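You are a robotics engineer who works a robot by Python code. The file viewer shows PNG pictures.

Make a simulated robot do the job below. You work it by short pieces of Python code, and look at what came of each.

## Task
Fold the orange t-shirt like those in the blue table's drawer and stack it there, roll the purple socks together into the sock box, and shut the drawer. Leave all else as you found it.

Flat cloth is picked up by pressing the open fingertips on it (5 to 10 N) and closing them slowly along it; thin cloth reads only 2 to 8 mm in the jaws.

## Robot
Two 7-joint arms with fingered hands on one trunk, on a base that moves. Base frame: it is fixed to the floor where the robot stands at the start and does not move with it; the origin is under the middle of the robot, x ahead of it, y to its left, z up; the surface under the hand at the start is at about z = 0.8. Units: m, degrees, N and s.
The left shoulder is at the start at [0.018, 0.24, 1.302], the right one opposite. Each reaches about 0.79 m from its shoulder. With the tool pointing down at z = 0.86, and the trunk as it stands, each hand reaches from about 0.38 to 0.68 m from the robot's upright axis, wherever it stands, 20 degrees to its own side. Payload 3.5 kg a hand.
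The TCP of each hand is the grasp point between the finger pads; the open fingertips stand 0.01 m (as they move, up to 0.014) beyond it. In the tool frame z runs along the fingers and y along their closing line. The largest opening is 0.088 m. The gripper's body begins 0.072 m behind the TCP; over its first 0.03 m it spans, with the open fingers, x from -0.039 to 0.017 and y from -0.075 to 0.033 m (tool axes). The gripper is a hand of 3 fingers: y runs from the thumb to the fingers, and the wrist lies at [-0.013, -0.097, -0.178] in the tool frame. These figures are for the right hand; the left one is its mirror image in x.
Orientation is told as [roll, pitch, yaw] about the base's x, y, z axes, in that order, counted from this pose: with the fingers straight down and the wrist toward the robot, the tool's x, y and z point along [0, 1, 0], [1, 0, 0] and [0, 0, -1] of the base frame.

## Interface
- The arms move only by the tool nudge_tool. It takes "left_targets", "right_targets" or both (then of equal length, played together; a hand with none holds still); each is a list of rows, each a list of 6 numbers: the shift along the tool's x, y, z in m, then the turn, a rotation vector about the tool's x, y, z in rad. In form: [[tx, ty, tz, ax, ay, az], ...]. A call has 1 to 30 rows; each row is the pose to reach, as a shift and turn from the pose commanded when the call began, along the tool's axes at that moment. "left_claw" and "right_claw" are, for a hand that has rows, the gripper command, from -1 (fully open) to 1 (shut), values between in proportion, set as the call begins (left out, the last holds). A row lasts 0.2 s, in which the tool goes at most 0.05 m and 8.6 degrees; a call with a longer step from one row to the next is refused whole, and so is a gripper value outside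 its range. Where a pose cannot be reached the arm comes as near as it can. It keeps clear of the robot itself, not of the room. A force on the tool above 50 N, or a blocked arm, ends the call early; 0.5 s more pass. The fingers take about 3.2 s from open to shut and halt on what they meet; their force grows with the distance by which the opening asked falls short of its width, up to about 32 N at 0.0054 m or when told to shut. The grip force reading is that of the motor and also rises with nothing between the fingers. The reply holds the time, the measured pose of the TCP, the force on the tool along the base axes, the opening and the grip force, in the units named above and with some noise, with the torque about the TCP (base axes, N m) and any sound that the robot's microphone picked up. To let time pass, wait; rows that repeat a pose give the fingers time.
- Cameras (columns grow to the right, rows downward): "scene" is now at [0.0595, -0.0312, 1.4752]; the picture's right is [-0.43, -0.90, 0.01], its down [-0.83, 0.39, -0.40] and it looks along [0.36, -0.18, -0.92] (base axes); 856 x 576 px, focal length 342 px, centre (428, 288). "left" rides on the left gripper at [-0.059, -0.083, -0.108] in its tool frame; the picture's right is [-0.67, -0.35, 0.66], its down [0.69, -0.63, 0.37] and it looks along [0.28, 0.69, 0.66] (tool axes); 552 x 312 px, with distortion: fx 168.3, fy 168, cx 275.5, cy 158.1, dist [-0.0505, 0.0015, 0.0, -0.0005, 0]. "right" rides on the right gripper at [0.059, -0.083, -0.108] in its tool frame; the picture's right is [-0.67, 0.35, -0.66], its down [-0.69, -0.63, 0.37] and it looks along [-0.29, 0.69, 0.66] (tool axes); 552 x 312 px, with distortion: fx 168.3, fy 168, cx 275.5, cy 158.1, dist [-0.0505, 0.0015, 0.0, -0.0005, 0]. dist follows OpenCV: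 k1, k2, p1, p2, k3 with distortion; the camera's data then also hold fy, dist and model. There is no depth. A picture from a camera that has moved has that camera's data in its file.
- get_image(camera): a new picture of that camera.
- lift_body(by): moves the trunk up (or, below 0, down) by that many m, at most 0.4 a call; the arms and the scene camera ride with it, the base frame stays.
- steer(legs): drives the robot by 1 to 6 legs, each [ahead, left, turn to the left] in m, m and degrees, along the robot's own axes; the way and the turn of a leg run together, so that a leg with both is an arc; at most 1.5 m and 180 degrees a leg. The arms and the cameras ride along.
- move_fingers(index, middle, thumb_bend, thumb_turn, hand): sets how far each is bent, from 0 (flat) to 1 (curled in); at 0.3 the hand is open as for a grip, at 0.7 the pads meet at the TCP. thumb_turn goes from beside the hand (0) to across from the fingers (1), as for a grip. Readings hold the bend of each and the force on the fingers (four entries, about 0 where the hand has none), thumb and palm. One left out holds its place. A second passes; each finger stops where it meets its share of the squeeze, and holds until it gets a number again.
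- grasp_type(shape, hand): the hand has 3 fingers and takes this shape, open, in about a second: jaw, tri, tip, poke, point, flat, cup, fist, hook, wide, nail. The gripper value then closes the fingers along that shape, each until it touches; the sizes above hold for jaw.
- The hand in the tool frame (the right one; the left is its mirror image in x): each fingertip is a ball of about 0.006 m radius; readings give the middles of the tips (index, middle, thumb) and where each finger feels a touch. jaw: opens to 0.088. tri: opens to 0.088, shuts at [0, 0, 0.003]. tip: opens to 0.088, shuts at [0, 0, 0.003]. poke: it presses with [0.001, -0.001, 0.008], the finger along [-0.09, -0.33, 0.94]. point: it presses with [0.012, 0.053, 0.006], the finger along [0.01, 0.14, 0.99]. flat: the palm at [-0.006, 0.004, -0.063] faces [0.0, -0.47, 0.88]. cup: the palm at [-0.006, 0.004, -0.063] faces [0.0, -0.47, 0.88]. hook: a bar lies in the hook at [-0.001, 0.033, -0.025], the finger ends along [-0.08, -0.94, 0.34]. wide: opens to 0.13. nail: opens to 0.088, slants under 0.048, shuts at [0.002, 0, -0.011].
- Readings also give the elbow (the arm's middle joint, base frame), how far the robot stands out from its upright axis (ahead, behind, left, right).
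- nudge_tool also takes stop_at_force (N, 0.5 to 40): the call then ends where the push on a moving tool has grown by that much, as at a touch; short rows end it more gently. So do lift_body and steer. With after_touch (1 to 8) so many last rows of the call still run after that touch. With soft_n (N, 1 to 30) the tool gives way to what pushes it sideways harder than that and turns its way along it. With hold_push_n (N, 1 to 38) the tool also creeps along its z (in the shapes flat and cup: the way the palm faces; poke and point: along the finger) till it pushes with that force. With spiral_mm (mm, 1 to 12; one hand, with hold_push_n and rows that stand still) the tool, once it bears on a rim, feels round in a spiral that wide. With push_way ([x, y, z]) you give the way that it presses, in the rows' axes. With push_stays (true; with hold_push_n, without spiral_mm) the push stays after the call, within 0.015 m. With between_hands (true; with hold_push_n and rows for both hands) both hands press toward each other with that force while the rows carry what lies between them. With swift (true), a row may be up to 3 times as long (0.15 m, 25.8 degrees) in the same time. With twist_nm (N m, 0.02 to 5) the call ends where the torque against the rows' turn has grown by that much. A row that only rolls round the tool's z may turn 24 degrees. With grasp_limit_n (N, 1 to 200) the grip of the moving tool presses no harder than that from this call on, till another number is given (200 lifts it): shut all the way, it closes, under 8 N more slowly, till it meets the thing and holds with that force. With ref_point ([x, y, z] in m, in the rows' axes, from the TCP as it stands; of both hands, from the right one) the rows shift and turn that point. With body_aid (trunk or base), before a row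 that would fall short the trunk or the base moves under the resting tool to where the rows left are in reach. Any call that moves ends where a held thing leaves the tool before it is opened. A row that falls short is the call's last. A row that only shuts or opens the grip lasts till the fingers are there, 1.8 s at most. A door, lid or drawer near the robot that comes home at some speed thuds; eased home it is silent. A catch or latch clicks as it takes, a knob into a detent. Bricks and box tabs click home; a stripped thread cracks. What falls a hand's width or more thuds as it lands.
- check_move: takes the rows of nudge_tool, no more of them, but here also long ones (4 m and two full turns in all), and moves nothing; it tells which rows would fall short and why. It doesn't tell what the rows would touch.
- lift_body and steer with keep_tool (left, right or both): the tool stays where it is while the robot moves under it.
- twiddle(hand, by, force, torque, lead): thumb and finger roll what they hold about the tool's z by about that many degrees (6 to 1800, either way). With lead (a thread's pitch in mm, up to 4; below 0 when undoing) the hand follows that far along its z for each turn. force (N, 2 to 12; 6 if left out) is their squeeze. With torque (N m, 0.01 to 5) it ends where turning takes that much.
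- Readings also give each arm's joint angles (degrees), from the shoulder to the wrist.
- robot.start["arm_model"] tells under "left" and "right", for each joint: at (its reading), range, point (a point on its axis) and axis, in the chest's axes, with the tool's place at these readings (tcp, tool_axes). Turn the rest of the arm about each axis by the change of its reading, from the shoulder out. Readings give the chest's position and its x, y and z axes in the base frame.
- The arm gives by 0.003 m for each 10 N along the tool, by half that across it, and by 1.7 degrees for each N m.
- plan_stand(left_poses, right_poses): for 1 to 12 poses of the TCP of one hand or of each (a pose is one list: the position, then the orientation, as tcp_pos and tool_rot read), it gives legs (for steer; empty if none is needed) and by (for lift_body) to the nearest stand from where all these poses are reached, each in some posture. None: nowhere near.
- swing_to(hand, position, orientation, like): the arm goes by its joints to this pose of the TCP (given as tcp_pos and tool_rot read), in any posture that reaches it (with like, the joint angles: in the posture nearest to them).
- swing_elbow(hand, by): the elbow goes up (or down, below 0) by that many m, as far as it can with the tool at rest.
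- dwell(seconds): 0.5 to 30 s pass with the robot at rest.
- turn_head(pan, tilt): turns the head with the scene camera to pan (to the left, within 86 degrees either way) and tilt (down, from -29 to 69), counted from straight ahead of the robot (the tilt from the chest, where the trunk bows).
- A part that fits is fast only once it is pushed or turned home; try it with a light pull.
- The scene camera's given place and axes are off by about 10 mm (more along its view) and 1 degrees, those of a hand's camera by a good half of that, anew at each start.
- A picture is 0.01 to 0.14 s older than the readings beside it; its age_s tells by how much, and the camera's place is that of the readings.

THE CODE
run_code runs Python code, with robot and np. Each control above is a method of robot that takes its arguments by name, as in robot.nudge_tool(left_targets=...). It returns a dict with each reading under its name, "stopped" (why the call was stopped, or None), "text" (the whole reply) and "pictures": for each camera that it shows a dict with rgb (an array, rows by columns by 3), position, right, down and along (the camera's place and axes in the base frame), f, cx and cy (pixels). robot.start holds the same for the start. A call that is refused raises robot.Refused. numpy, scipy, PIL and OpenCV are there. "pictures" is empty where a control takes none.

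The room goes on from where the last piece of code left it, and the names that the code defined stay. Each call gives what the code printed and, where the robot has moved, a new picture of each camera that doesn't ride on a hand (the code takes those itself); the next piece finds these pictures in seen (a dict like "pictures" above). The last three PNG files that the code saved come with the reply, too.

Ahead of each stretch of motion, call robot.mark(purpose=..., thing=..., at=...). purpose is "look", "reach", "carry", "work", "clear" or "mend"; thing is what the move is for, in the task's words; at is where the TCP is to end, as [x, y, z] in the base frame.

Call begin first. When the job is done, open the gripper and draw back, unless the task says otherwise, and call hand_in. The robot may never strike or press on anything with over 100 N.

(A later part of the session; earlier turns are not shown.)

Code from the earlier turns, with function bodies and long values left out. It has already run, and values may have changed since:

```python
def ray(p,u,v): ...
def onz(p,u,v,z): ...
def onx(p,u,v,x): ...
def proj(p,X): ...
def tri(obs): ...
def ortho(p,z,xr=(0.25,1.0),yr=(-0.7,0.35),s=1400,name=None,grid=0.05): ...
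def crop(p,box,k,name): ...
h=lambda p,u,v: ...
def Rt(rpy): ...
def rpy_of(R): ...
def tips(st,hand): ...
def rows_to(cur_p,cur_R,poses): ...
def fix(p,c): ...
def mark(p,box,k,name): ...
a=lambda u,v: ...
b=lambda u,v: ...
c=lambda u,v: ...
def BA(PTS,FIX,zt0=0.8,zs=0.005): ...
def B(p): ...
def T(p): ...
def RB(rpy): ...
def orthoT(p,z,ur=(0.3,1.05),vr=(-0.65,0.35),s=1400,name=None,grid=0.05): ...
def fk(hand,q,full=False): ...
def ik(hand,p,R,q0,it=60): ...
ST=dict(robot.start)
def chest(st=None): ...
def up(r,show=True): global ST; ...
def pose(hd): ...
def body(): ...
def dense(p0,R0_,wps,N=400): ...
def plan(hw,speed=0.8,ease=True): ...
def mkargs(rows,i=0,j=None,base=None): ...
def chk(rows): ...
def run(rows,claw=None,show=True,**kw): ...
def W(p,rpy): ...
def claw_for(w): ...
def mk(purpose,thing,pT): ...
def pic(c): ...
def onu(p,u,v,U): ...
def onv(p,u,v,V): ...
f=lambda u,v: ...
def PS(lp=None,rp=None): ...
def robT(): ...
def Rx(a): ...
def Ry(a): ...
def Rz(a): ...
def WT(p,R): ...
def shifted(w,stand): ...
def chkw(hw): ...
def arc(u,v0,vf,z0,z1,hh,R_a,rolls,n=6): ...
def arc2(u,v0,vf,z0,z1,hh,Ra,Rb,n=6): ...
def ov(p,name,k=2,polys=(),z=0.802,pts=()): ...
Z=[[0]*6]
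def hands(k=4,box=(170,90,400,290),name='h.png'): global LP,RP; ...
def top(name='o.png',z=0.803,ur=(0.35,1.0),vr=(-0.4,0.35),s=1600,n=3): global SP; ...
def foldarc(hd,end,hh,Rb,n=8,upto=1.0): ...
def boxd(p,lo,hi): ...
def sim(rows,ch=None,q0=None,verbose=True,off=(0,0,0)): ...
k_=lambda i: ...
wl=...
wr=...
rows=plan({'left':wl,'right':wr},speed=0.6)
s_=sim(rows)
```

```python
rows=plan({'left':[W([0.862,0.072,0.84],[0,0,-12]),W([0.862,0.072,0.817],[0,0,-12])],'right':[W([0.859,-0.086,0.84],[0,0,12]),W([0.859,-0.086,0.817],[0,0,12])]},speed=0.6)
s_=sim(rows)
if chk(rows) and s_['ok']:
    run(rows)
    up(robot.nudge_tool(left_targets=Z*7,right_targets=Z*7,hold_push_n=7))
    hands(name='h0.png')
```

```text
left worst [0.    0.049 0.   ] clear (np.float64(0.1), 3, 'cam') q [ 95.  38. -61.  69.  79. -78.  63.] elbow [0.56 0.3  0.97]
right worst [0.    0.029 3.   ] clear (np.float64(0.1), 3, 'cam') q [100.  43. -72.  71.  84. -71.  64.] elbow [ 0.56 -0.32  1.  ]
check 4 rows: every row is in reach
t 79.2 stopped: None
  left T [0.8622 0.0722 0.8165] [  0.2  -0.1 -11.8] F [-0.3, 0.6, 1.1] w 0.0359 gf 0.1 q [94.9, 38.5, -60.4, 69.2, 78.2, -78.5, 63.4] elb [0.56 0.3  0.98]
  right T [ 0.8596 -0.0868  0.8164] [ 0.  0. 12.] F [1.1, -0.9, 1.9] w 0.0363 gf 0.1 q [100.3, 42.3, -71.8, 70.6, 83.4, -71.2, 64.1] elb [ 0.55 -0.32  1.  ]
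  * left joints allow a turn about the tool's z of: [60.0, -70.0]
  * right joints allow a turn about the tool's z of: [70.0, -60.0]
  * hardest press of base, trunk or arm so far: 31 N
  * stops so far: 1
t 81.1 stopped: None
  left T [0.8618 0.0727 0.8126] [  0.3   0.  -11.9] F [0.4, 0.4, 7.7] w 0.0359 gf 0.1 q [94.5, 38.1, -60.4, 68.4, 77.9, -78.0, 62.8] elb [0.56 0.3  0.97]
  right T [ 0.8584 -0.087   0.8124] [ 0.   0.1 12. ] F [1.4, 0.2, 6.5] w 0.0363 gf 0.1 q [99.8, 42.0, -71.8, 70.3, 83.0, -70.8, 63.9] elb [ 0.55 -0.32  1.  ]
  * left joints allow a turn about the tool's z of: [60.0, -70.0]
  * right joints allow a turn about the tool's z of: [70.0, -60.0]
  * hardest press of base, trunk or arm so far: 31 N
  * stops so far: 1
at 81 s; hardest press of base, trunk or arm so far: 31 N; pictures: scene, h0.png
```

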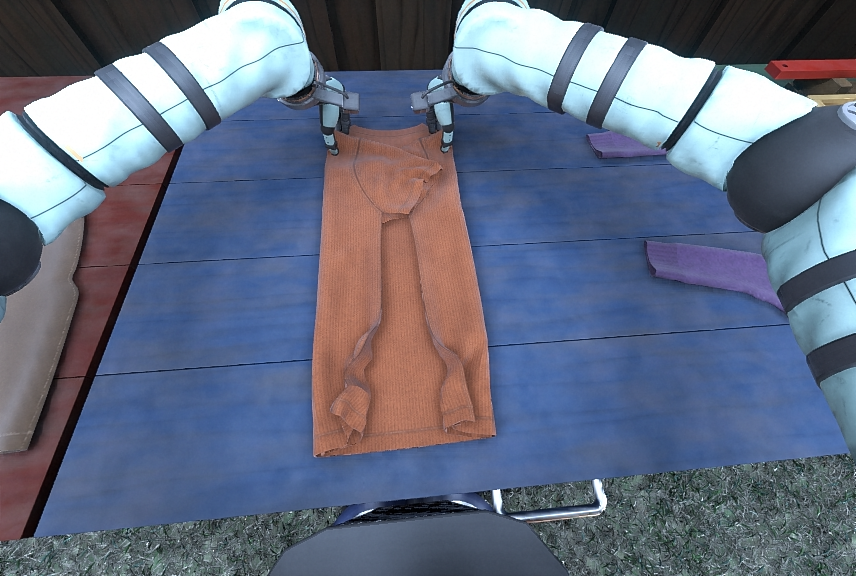

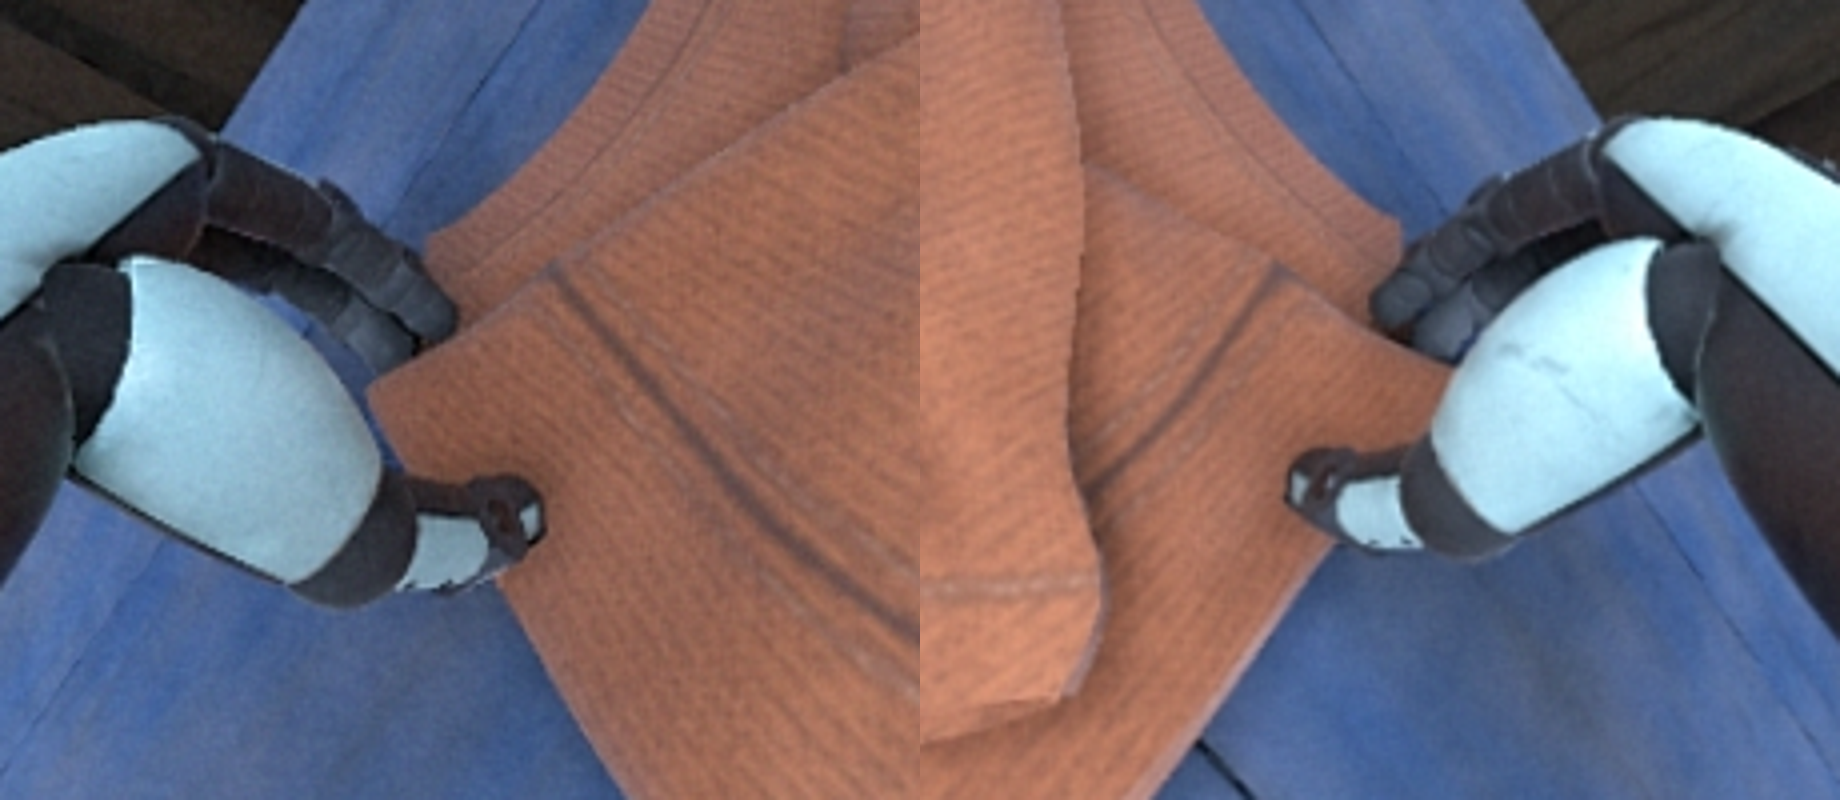

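```python
up(robot.nudge_tool(left_targets=Z*10,right_targets=Z*10,left_claw=1,right_claw=1,hold_push_n=7))
print(ST['left_fingertips'],ST['right_fingertips'])
hands();top()
```

```text
t 85.1 stopped: None
  left T [0.8615 0.0721 0.813 ] [  0.3  -0.2 -11.8] F [-0.8, -0.2, 7.1] w 0.0 gf 31.8 q [94.5, 38.1, -60.4, 68.6, 77.6, -77.8, 62.9] elb [0.56 0.3  0.97]
  right T [ 0.8582 -0.0866  0.8136] [ 0.  0. 12.] F [0.7, -1.1, 6.8] w 0.0 gf 31.9 q [99.9, 42.0, -71.8, 70.3, 83.0, -70.8, 63.9] elb [ 0.55 -0.32  1.  ]
  * left joints allow a turn about the tool's z of: [60.0, -70.0]
  * right joints allow a turn about the tool's z of: [70.0, -60.0]
  * hardest press of base, trunk or arm so far: 31 N
  * stops so far: 1
[[-0.0047, 0.0013, 0.0029], [0.009, 0.0019, 0.0038], [0.0005, -0.0104, 0.003]] [[0.0048, -0.0016, 0.0031], [-0.0103, 0.0009, 0.0024], [0.0001, -0.0111, 0.0019]]
at 85 s; hardest press of base, trunk or arm so far: 31 N; pictures: scene, h.png, o.png
```

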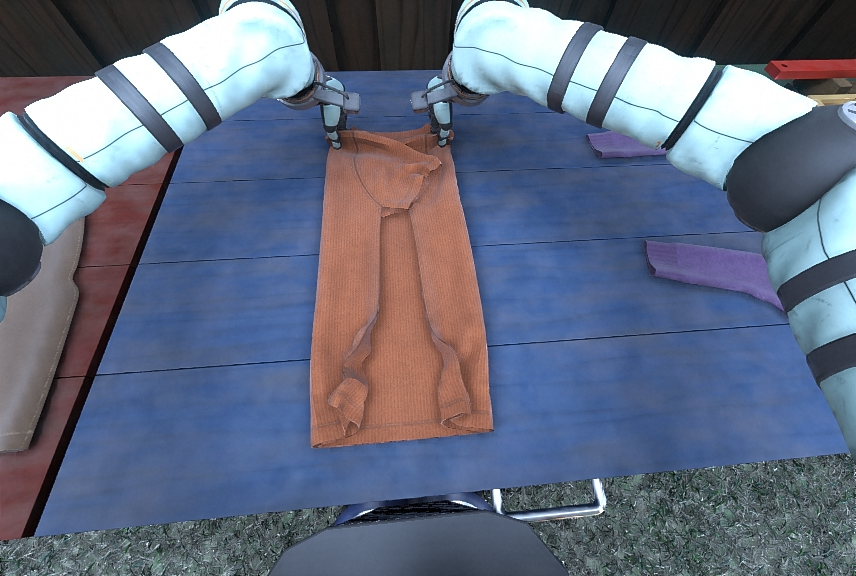

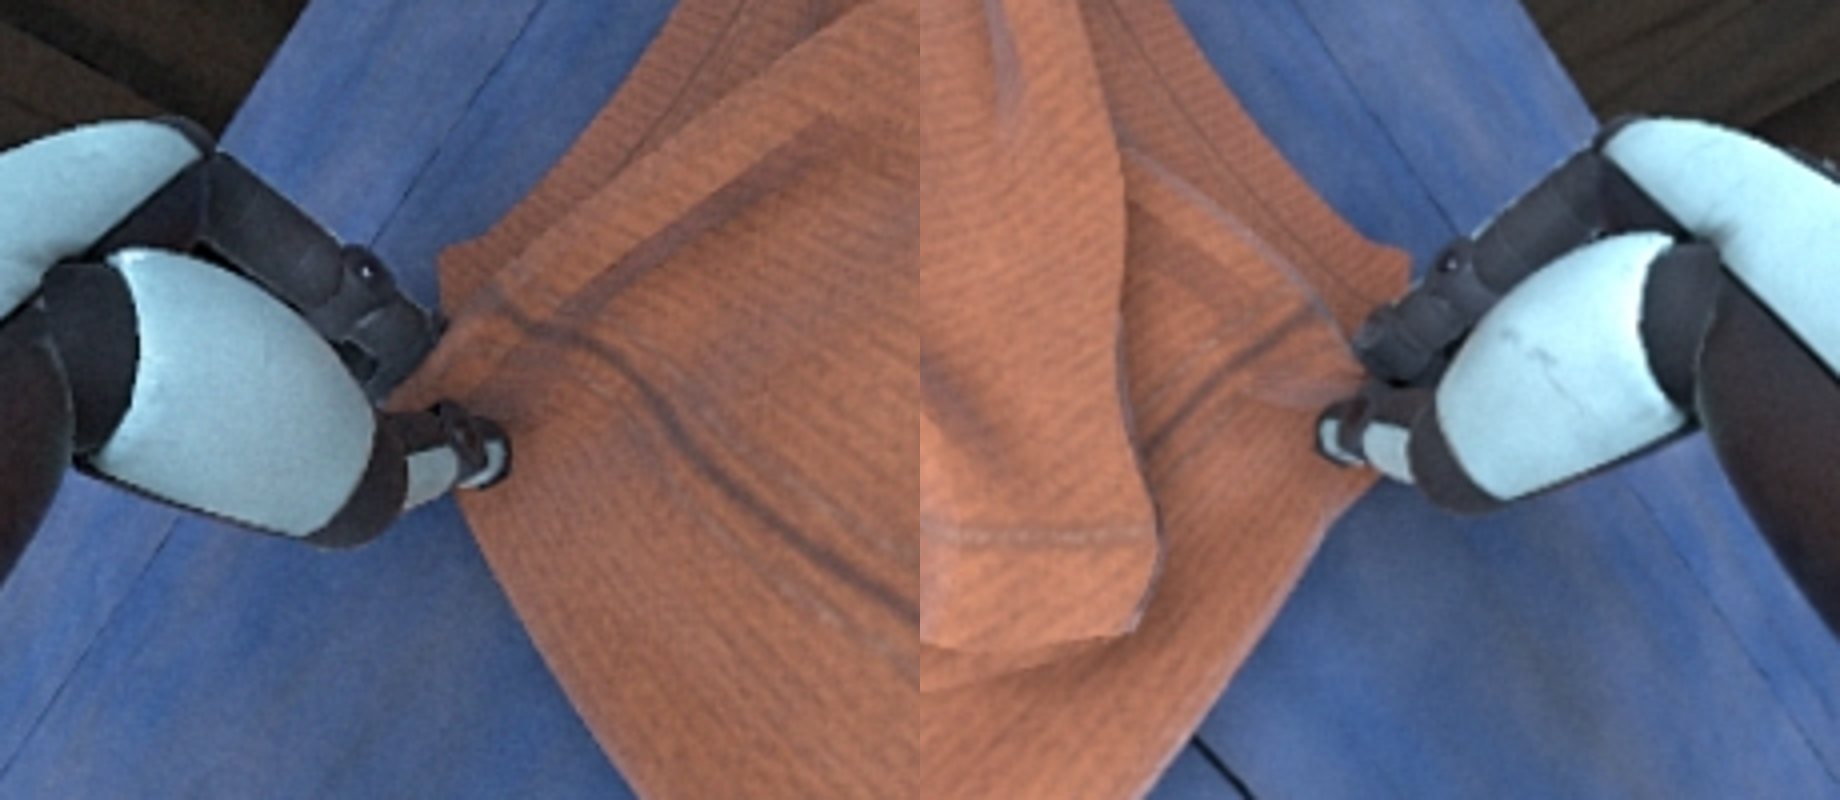

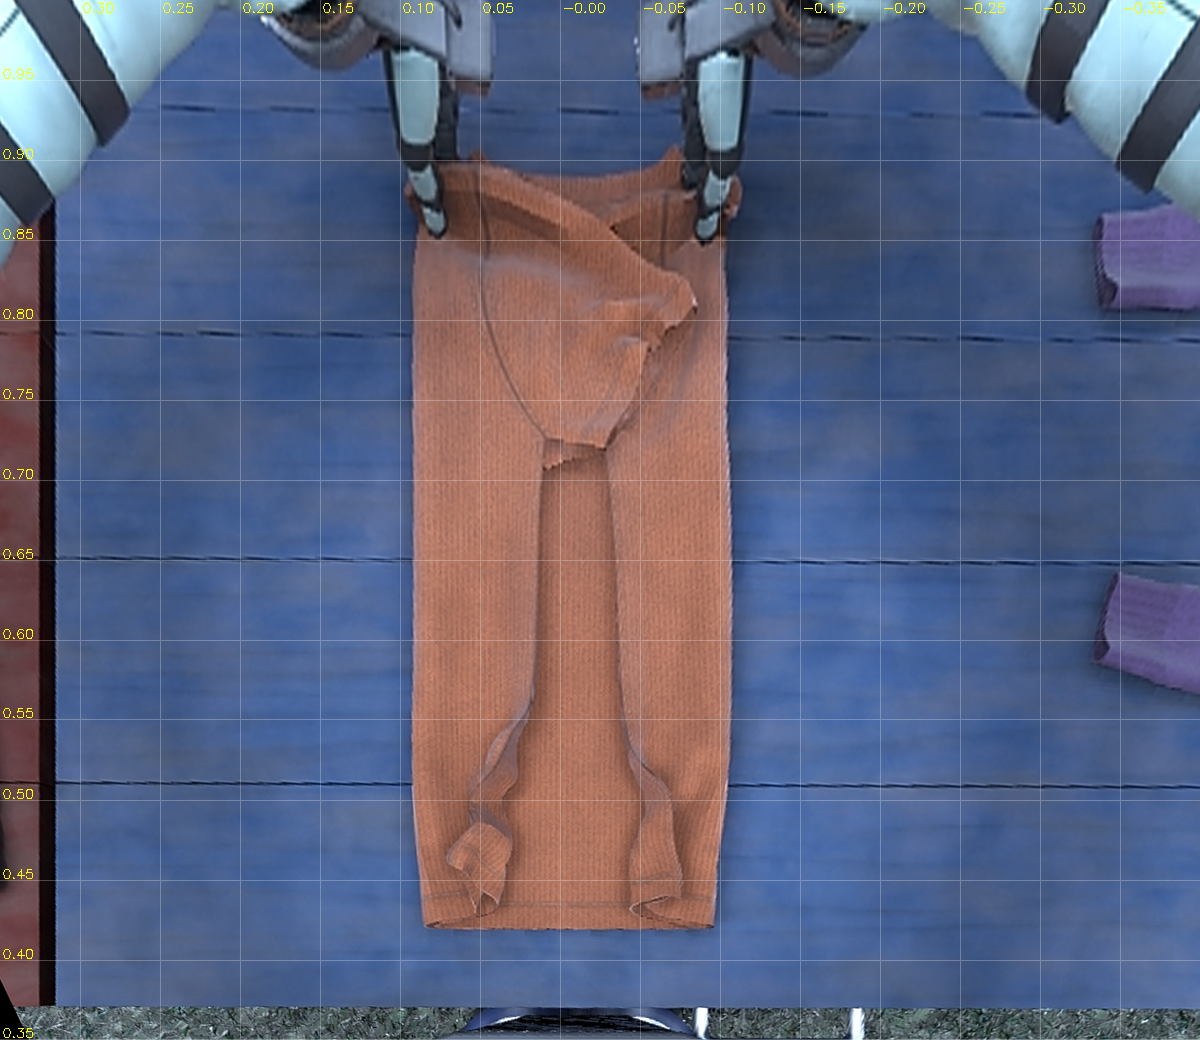

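```python
mk('work','orange t-shirt',[0.47,-0.086,0.835])
wl=[W([0.848,0.072,0.85],[0,-4,-12]),W([0.79,0.073,0.912],[0,-20,-12])]
wr=[W([0.845,-0.087,0.85],[0,-4,12]),W([0.788,-0.088,0.912],[0,-20,12])]
rows=plan({'left':wl,'right':wr},speed=0.5);s_=sim(rows)
if chk(rows) and s_['ok']:
    run(rows);hands(2,(60,0,500,312))
```

```text
left worst [0.    0.063 6.   ] clear (np.float64(0.105), 0, 'cam') q [ 93.  54. -57. 107.  64. -85.  89.] elbow [0.53 0.38 1.  ]
right worst [0.    0.035 0.   ] clear (np.float64(0.105), 0, 'cam') q [101.  60. -69. 108.  64. -77.  93.] elbow [ 0.52 -0.39  1.04]
check 7 rows: every row is in reach
t 87.1 stopped: None
  left T [0.7904 0.0735 0.9082] [ -0.4 -19.7 -12.1] F [1.5, -1.9, -0.2] w 0.0 gf 32.4 q [91.7, 54.0, -55.8, 107.3, 64.3, -85.6, 88.4] elb [0.53 0.38 0.99]
  right T [ 0.789  -0.0883  0.9096] [  0.1 -20.   11.9] F [1.7, 2.2, 1.4] w 0.0 gf 32.2 q [100.1, 59.0, -67.8, 108.4, 64.5, -78.5, 92.7] elb [ 0.52 -0.39  1.03]
  * left joints allow a turn about the tool's z of: [290.0, -60.0]
  * right joints allow a turn about the tool's z of: [60.0, -290.0]
  * hardest press of base, trunk or arm so far: 31 N
  * stops so far: 1
at 87 s; hardest press of base, trunk or arm so far: 31 N; pictures: scene, h.png
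```

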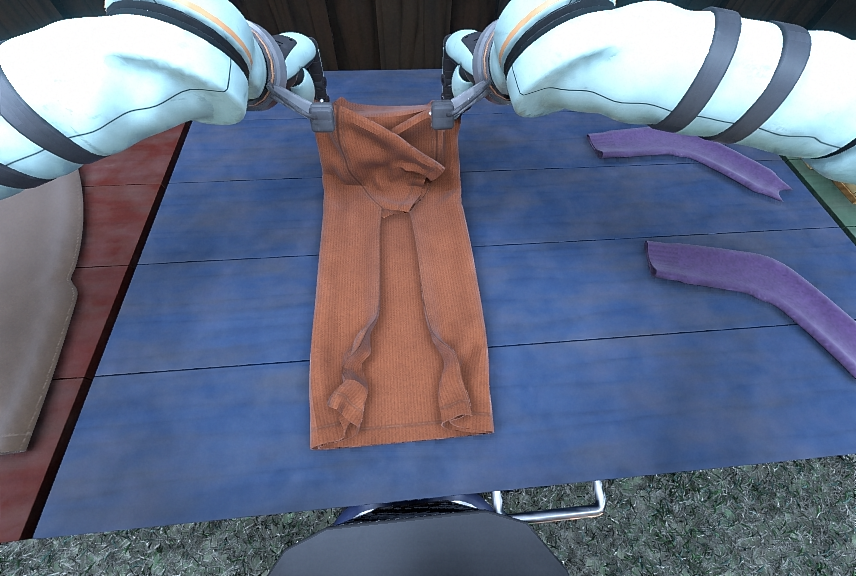

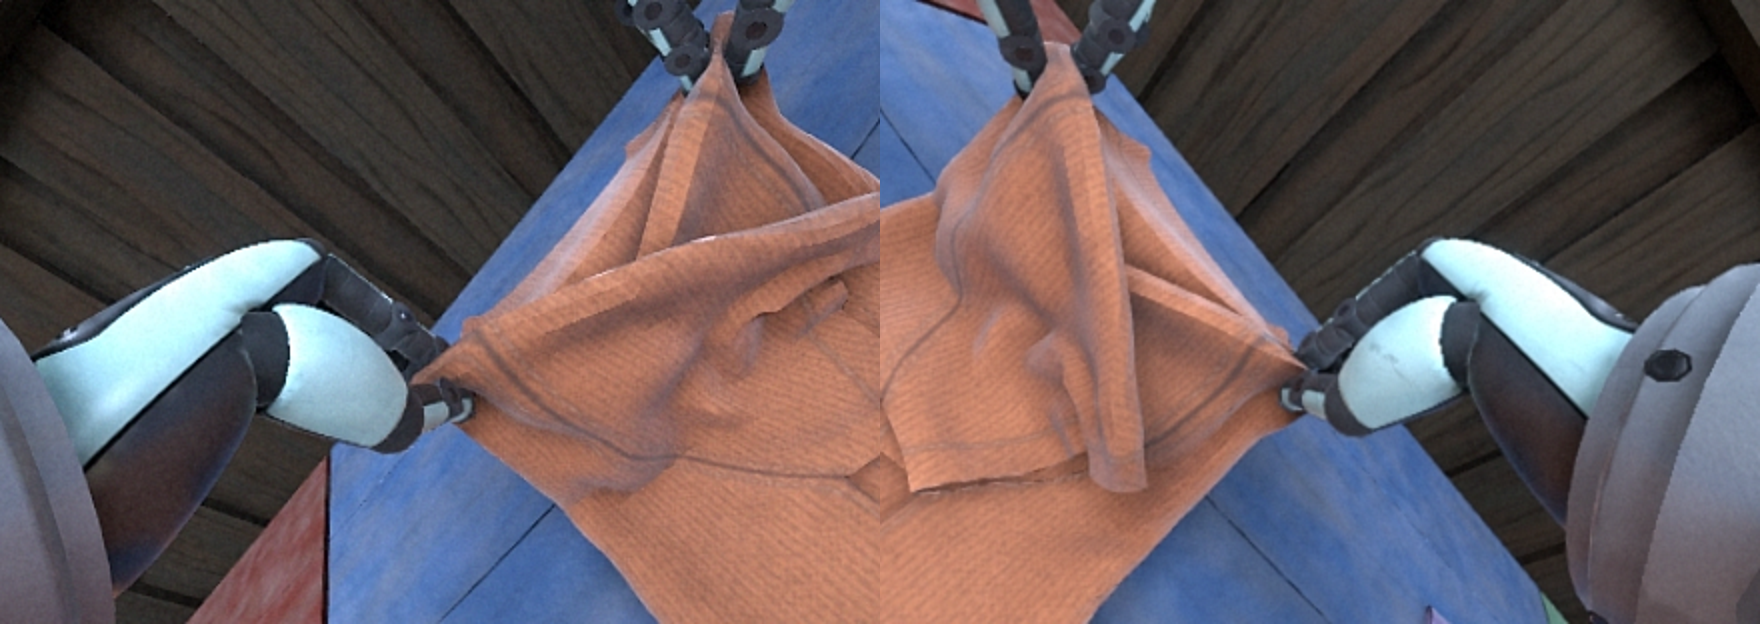

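```python
up(robot.steer(legs=[[-0.235,0.0,0.0]]));print(robT())
hands(2,(60,0,500,312));top()
```

```text
t 90.8 stopped: None
  left T [0.5563 0.074  0.9073] [ -0.4 -19.6 -12.1] F [1.8, -0.5, 0.6] w 0.0 gf 32.2 q [91.6, 53.9, -55.9, 107.1, 64.3, -85.5, 88.3] elb [0.29 0.38 0.99]
  right T [ 0.5549 -0.0878  0.9089] [  0.1 -19.9  11.9] F [0.9, 1.0, 0.1] w 0.0 gf 32.5 q [100.1, 58.9, -67.8, 108.3, 64.5, -78.4, 92.6] elb [ 0.29 -0.39  1.03]
  * hardest press of base, trunk or arm so far: 31 N
  * stops so far: 1
(array([-0.106 , -0.0035]), -0.09999999999999964)
at 91 s; hardest press of base, trunk or arm so far: 31 N; pictures: scene, h.png, o.png
```

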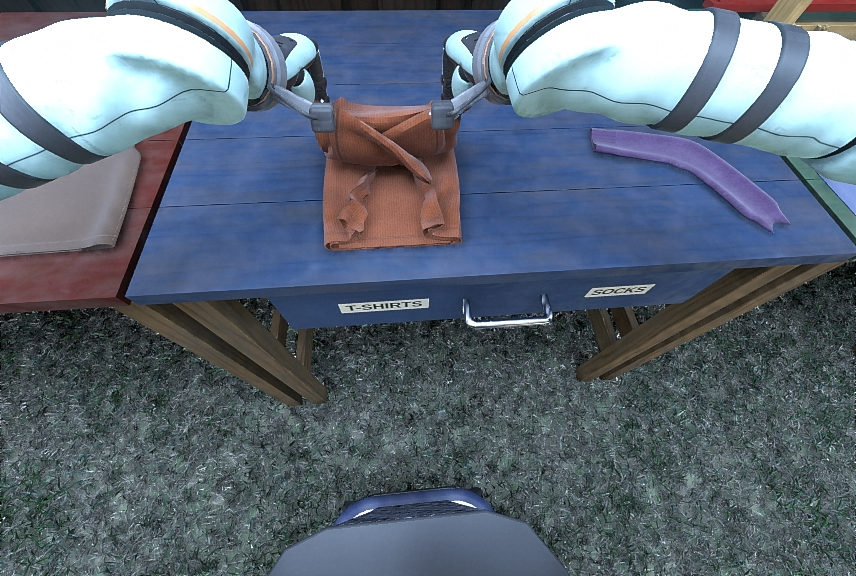

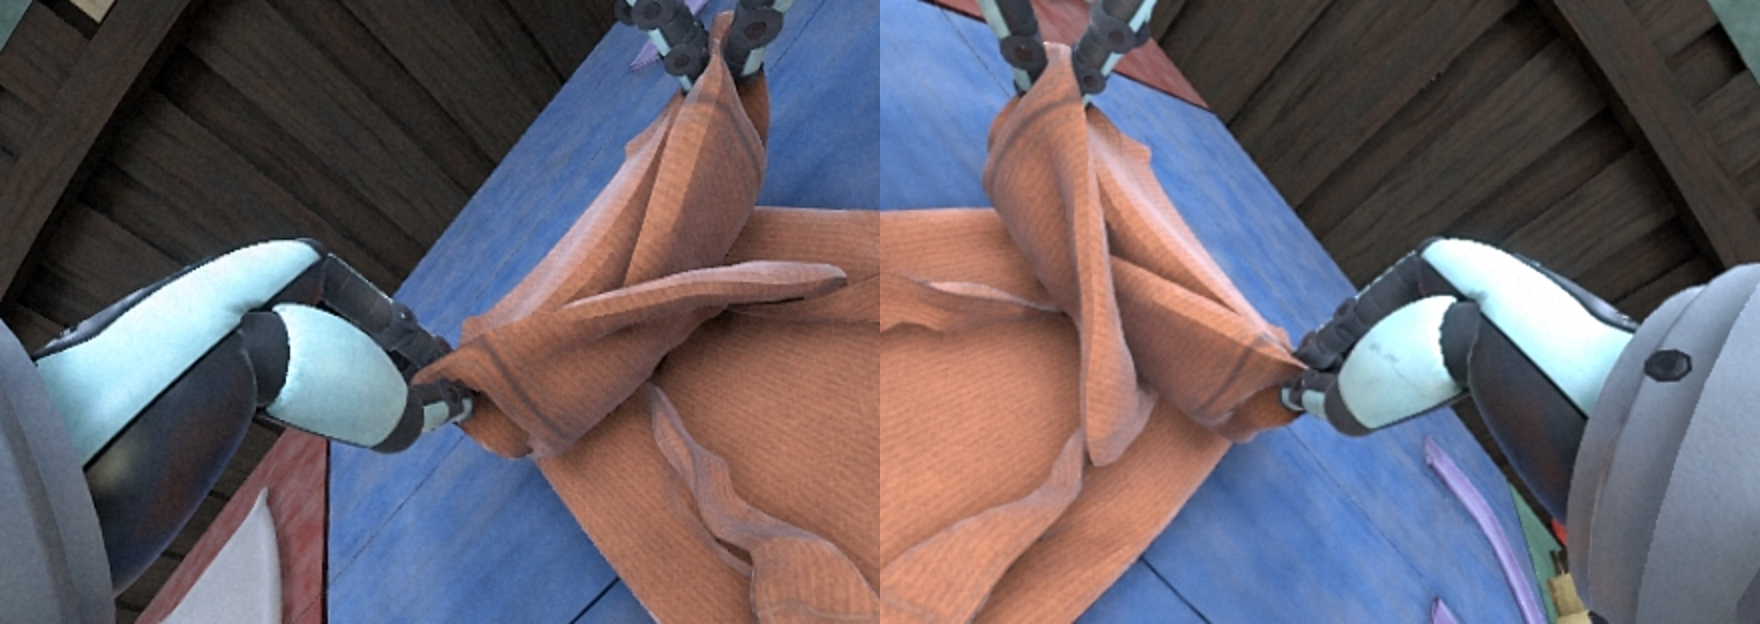

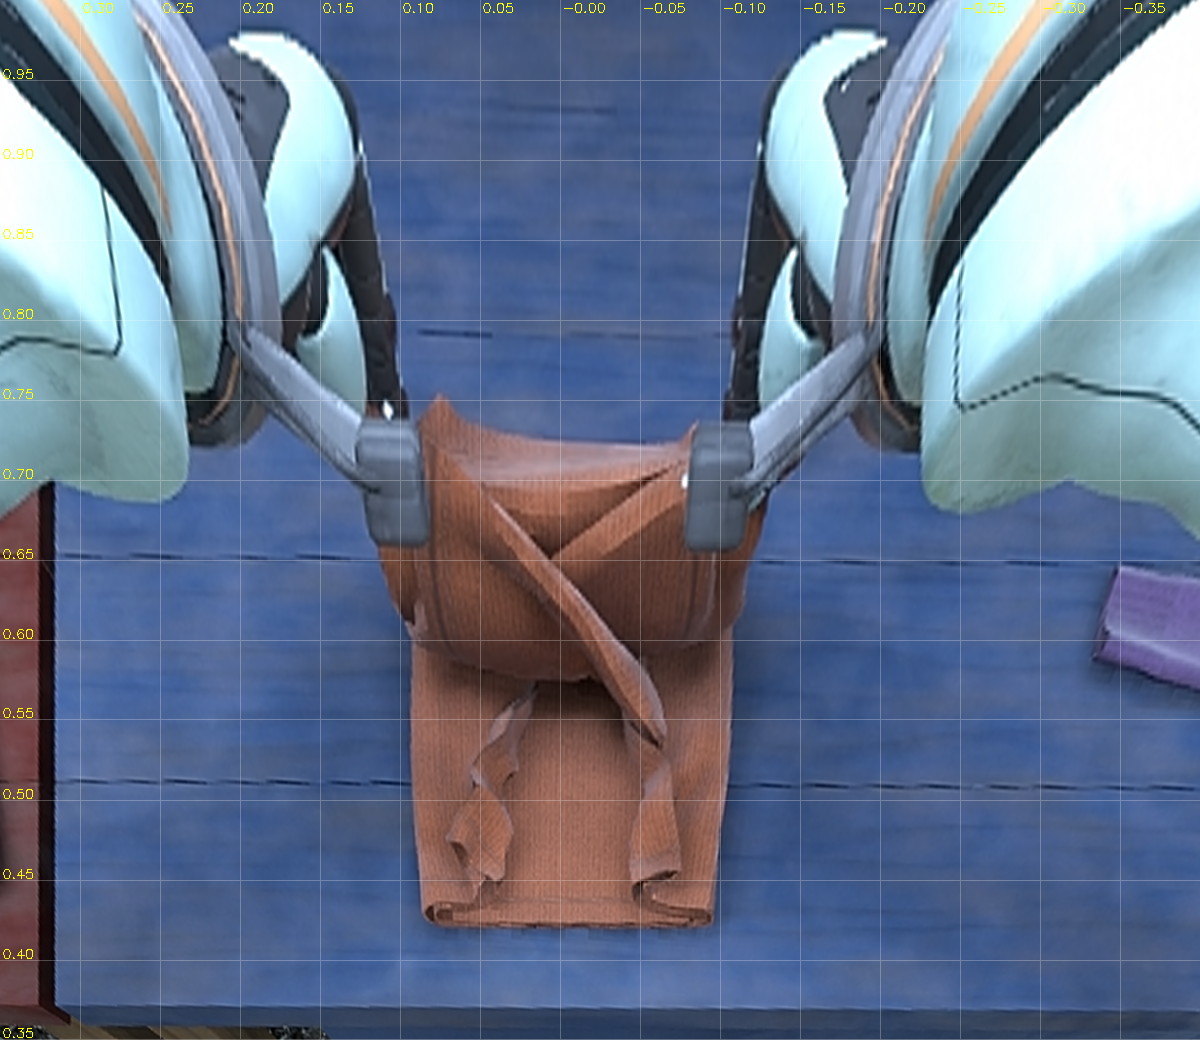

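```python
wl=[W([0.51,0.074,0.868],[0,-36,-12]),W([0.468,0.074,0.836],[0,-48,-12])]
wr=[W([0.509,-0.088,0.868],[0,-36,12]),W([0.467,-0.088,0.836],[0,-48,12])]
rows=plan({'left':wl,'right':wr},speed=0.45);s_=sim(rows)
if chk(rows) and s_['ok']:
    run(rows);hands(2,(60,0,500,312));top(z=0.81,ur=(0.33,0.8),vr=(-0.25,0.25),s=2400)
```

```text
left worst [0.    0.005 7.   ] clear (np.float64(0.043), 8, 'cam') q [ 66.  53. -64. 131.   6. -91. 113.] elbow [0.24 0.41 0.88]
right worst [0.    0.004 7.   ] clear (np.float64(0.044), 8, 'cam') q [ 74.  58. -73. 132.   8. -93. 122.] elbow [ 0.25 -0.43  0.92]
check 9 rows: every row is in reach
t 93.1 stopped: None
  left T [0.467  0.074  0.8366] [ -0.1 -48.1 -12.1] F [1.5, -2.4, 1.8] w 0.0 gf 32.6 q [65.5, 53.8, -63.5, 131.6, 6.1, -90.7, 112.2] elb [0.24 0.41 0.88]
  right T [ 0.4665 -0.0876  0.8362] [  0.2 -48.   12. ] F [0.6, 2.8, 3.6] w 0.0 gf 32.0 q [73.7, 58.0, -73.1, 132.3, 8.1, -93.3, 121.7] elb [ 0.25 -0.43  0.92]
  * left joints allow a turn about the tool's z of: [240.0, -100.0]
  * right joints allow a turn about the tool's z of: [100.0, -250.0]
  * hardest press of base, trunk or arm so far: 31 N
  * stops so far: 1
at 94 s; hardest press of base, trunk or arm so far: 31 N; pictures: scene, h.png, o.png
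```

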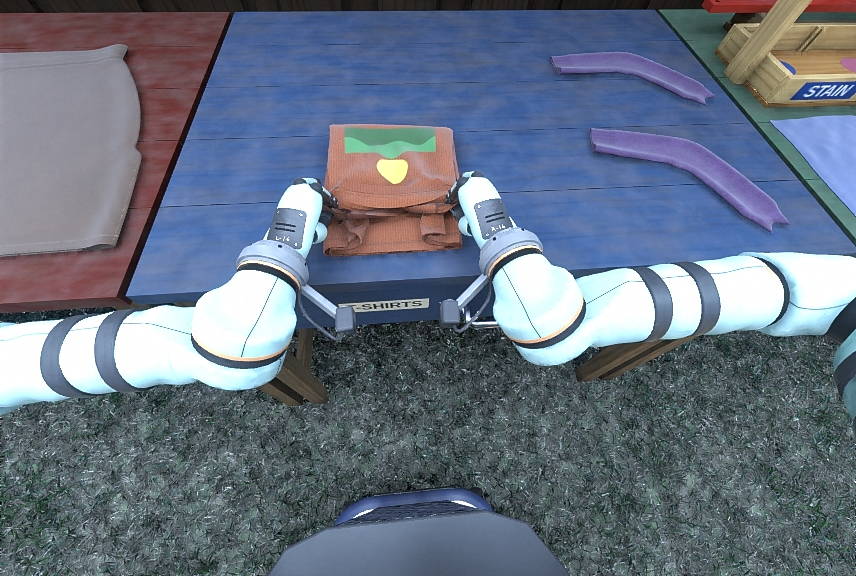

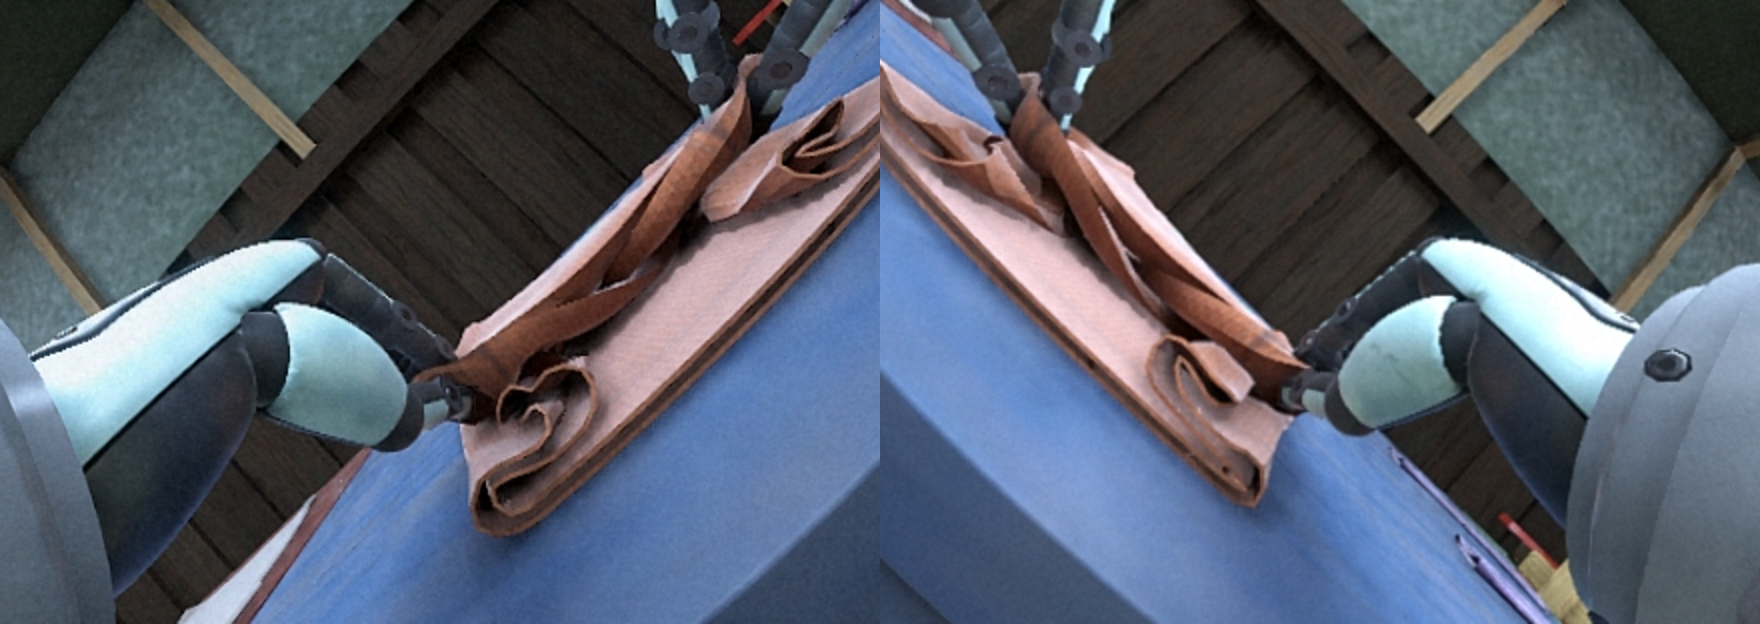

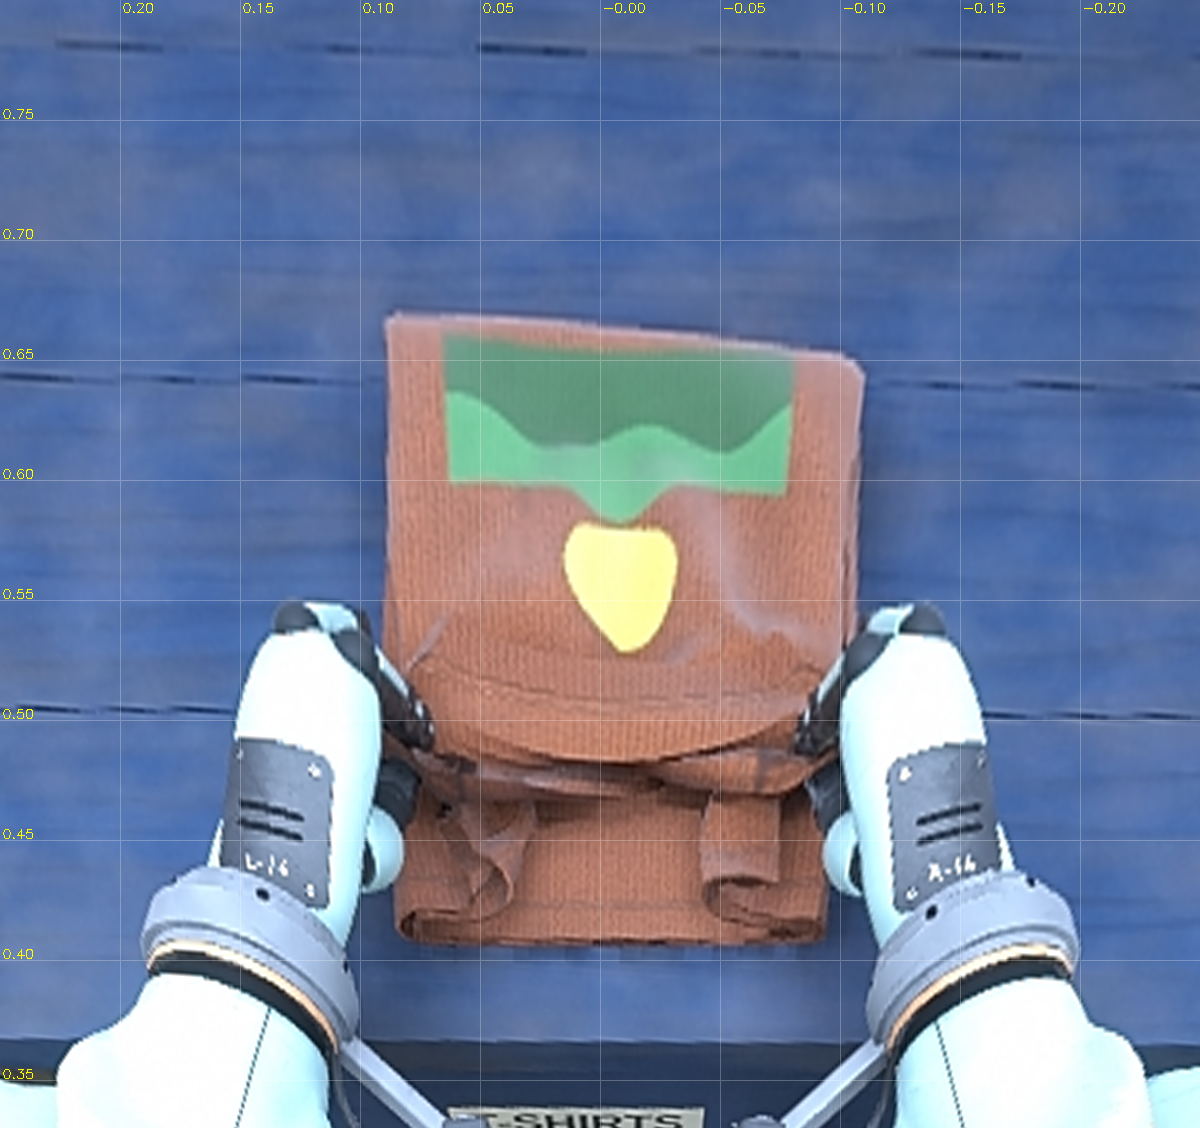

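```python
rows=plan({'left':[W([0.453,0.074,0.835],[0,-50,-12])],'right':[W([0.463,-0.088,0.835],[0,-50,12])]},speed=0.3)
run(rows,show=False)
mk('clear','orange t-shirt',[0.40,-0.09,0.87])
up(robot.nudge_tool(left_targets=Z,right_targets=Z,left_claw=claw_for(0.022),right_claw=claw_for(0.022)))
hands(2,(60,0,500,312));top(z=0.815,ur=(0.33,0.8),vr=(-0.25,0.25),s=2400)
```

```text
t 95.9 stopped: None
  left T [0.4537 0.0743 0.8351] [  0.4 -50.1 -12.1] F [0.5, -3.1, 1.6] w 0.0244 gf 18.0 q [63.1, 53.0, -64.1, 133.5, 2.2, -93.1, 112.8] elb [0.23 0.41 0.87]
  right T [ 0.4625 -0.0885  0.8353] [ -0.2 -50.   12. ] F [0.8, 2.2, 3.3] w 0.0237 gf 0.0 q [72.3, 57.5, -73.5, 132.6, 4.7, -94.6, 122.4] elb [ 0.25 -0.43  0.91]
  * left joints allow a turn about the tool's z of: [130.0, -90.0]
  * right joints allow a turn about the tool's z of: [100.0, -240.0]
  * hardest press of base, trunk or arm so far: 31 N
  * stops so far: 1
at 97 s; hardest press of base, trunk or arm so far: 31 N; pictures: scene, h.png, o.png
```

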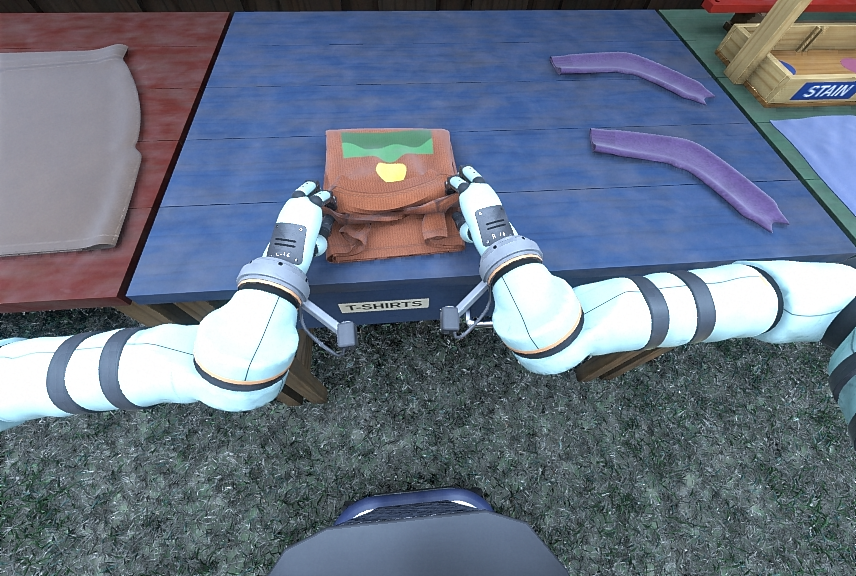

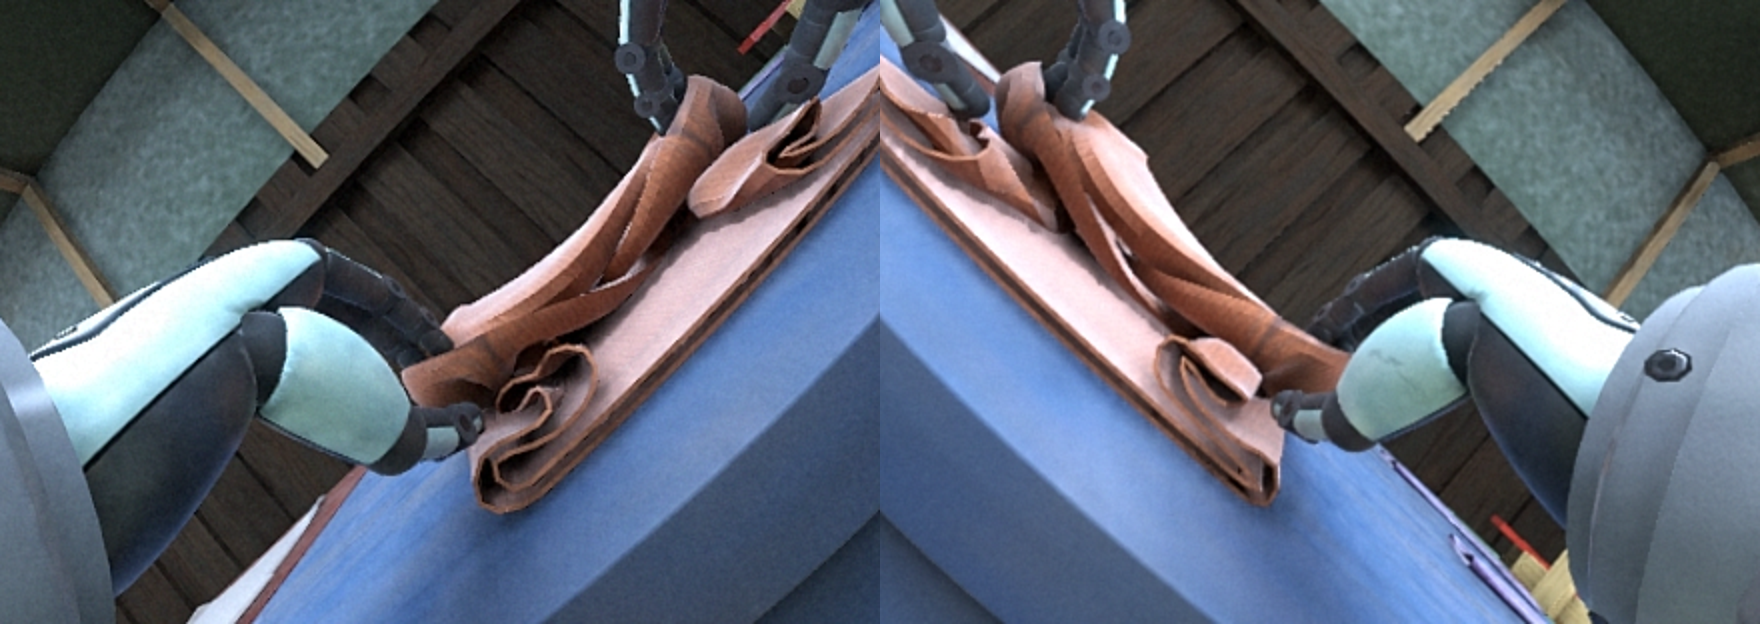

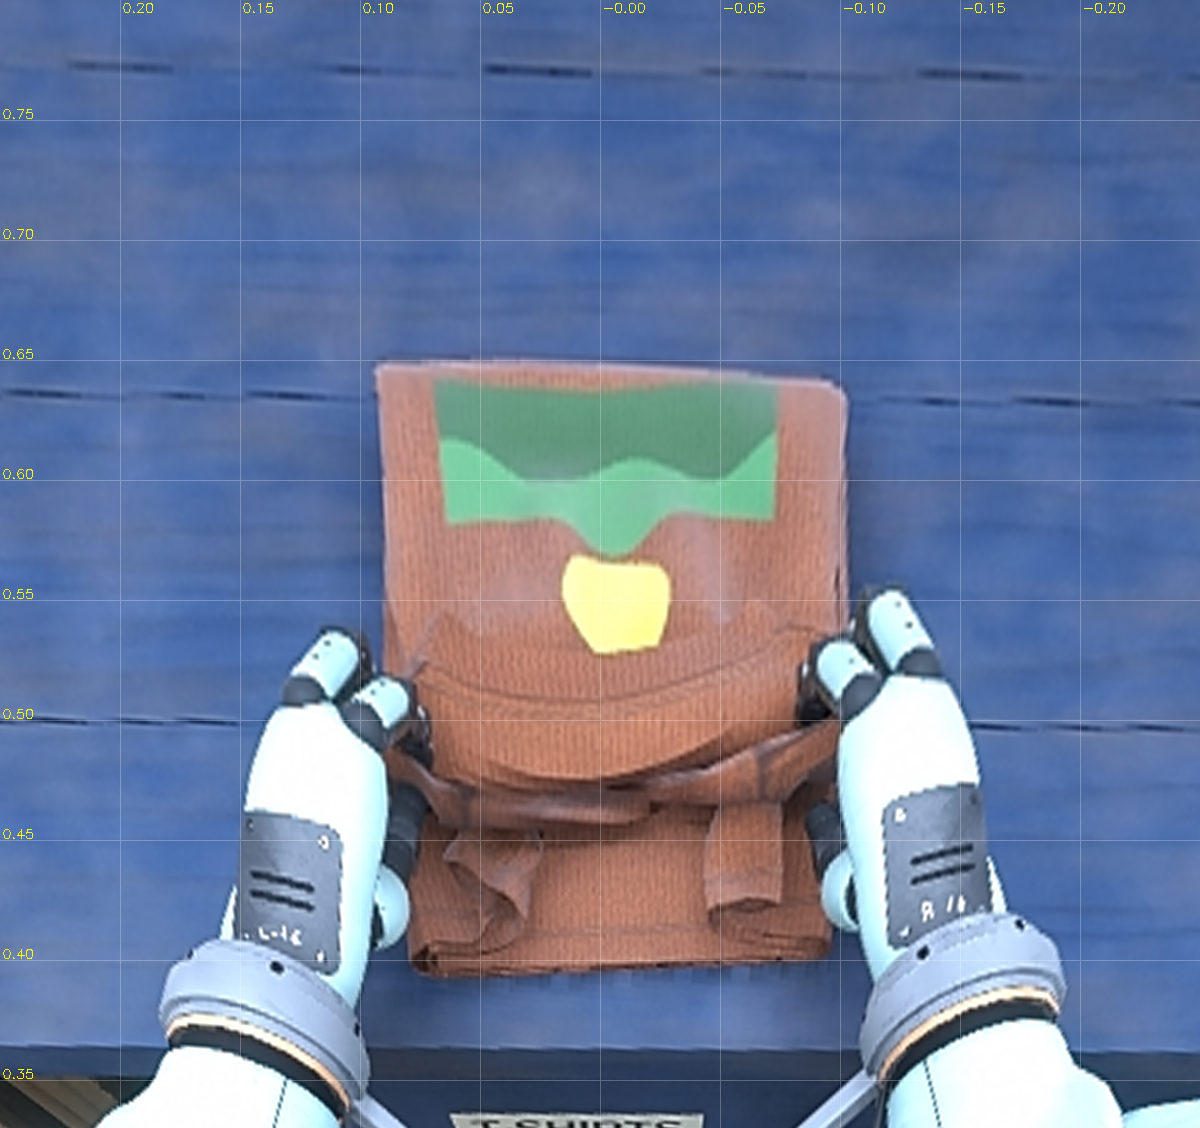

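```python
wl=[W([0.443,0.07,0.839],[0,-35,-12]),W([0.42,0.066,0.838],[0,-16,-12]),W([0.385,0.066,0.838],[0,-6,-12]),W([0.375,0.10,0.875],[0,-4,-14]),W([0.40,0.19,0.90],[0,-8,-15])]
wr=[W([0.45,-0.084,0.839],[0,-35,12]),W([0.425,-0.079,0.838],[0,-16,12]),W([0.387,-0.079,0.838],[0,-6,12]),W([0.375,-0.085,0.875],[0,-2,22]),W([0.39,-0.06,0.90],[0,0,45])]
rows=plan({'left':wl,'right':wr},speed=0.6);s_=sim(rows)
if chk(rows) and s_['ok']:
    mk('work','orange t-shirt',[0.387,-0.079,0.838])
    run(rows);hands(2,(60,0,500,312));top(z=0.815,ur=(0.33,0.8),vr=(-0.25,0.25),s=2400)
```

```text
left worst [ 0.     0.015 14.   ] clear (np.float64(0.056), 0, 'cam') q [  61.   70.  -19.  137.   93. -107.   88.] elbow [0.2  0.48 0.95]
right worst [ 0.     0.007 10.   ] clear (np.float64(0.049), 0, 'cam') q [ 91.  61. -50. 125. 100. -89.  67.] elbow [ 0.28 -0.41  1.01]
check 17 rows: every row is in reach
t 101.0 stopped: None
  left T [0.4004 0.1909 0.8999] [ -0.3  -7.8 -15.1] F [-1.3, -1.3, -0.2] w 0.0212 gf 0.1 q [62.9, 74.8, -21.8, 137.4, 92.6, -101.1, 86.8] elb [0.19 0.49 0.97]
  right T [ 0.3906 -0.059   0.9002] [-0.1 -0.3 45. ] F [-1.0, -0.8, 1.0] w 0.0237 gf 0.1 q [92.4, 60.5, -50.7, 125.2, 100.1, -89.1, 67.2] elb [ 0.28 -0.41  1.01]
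  * left joints allow a turn about the tool's z of: [120.0, -50.0]
  * right joints allow a turn about the tool's z of: [120.0, -90.0]
  * hardest press of base, trunk or arm so far: 31 N
  * stops so far: 1
at 101 s; hardest press of base, trunk or arm so far: 31 N; pictures: scene, h.png, o.png
```

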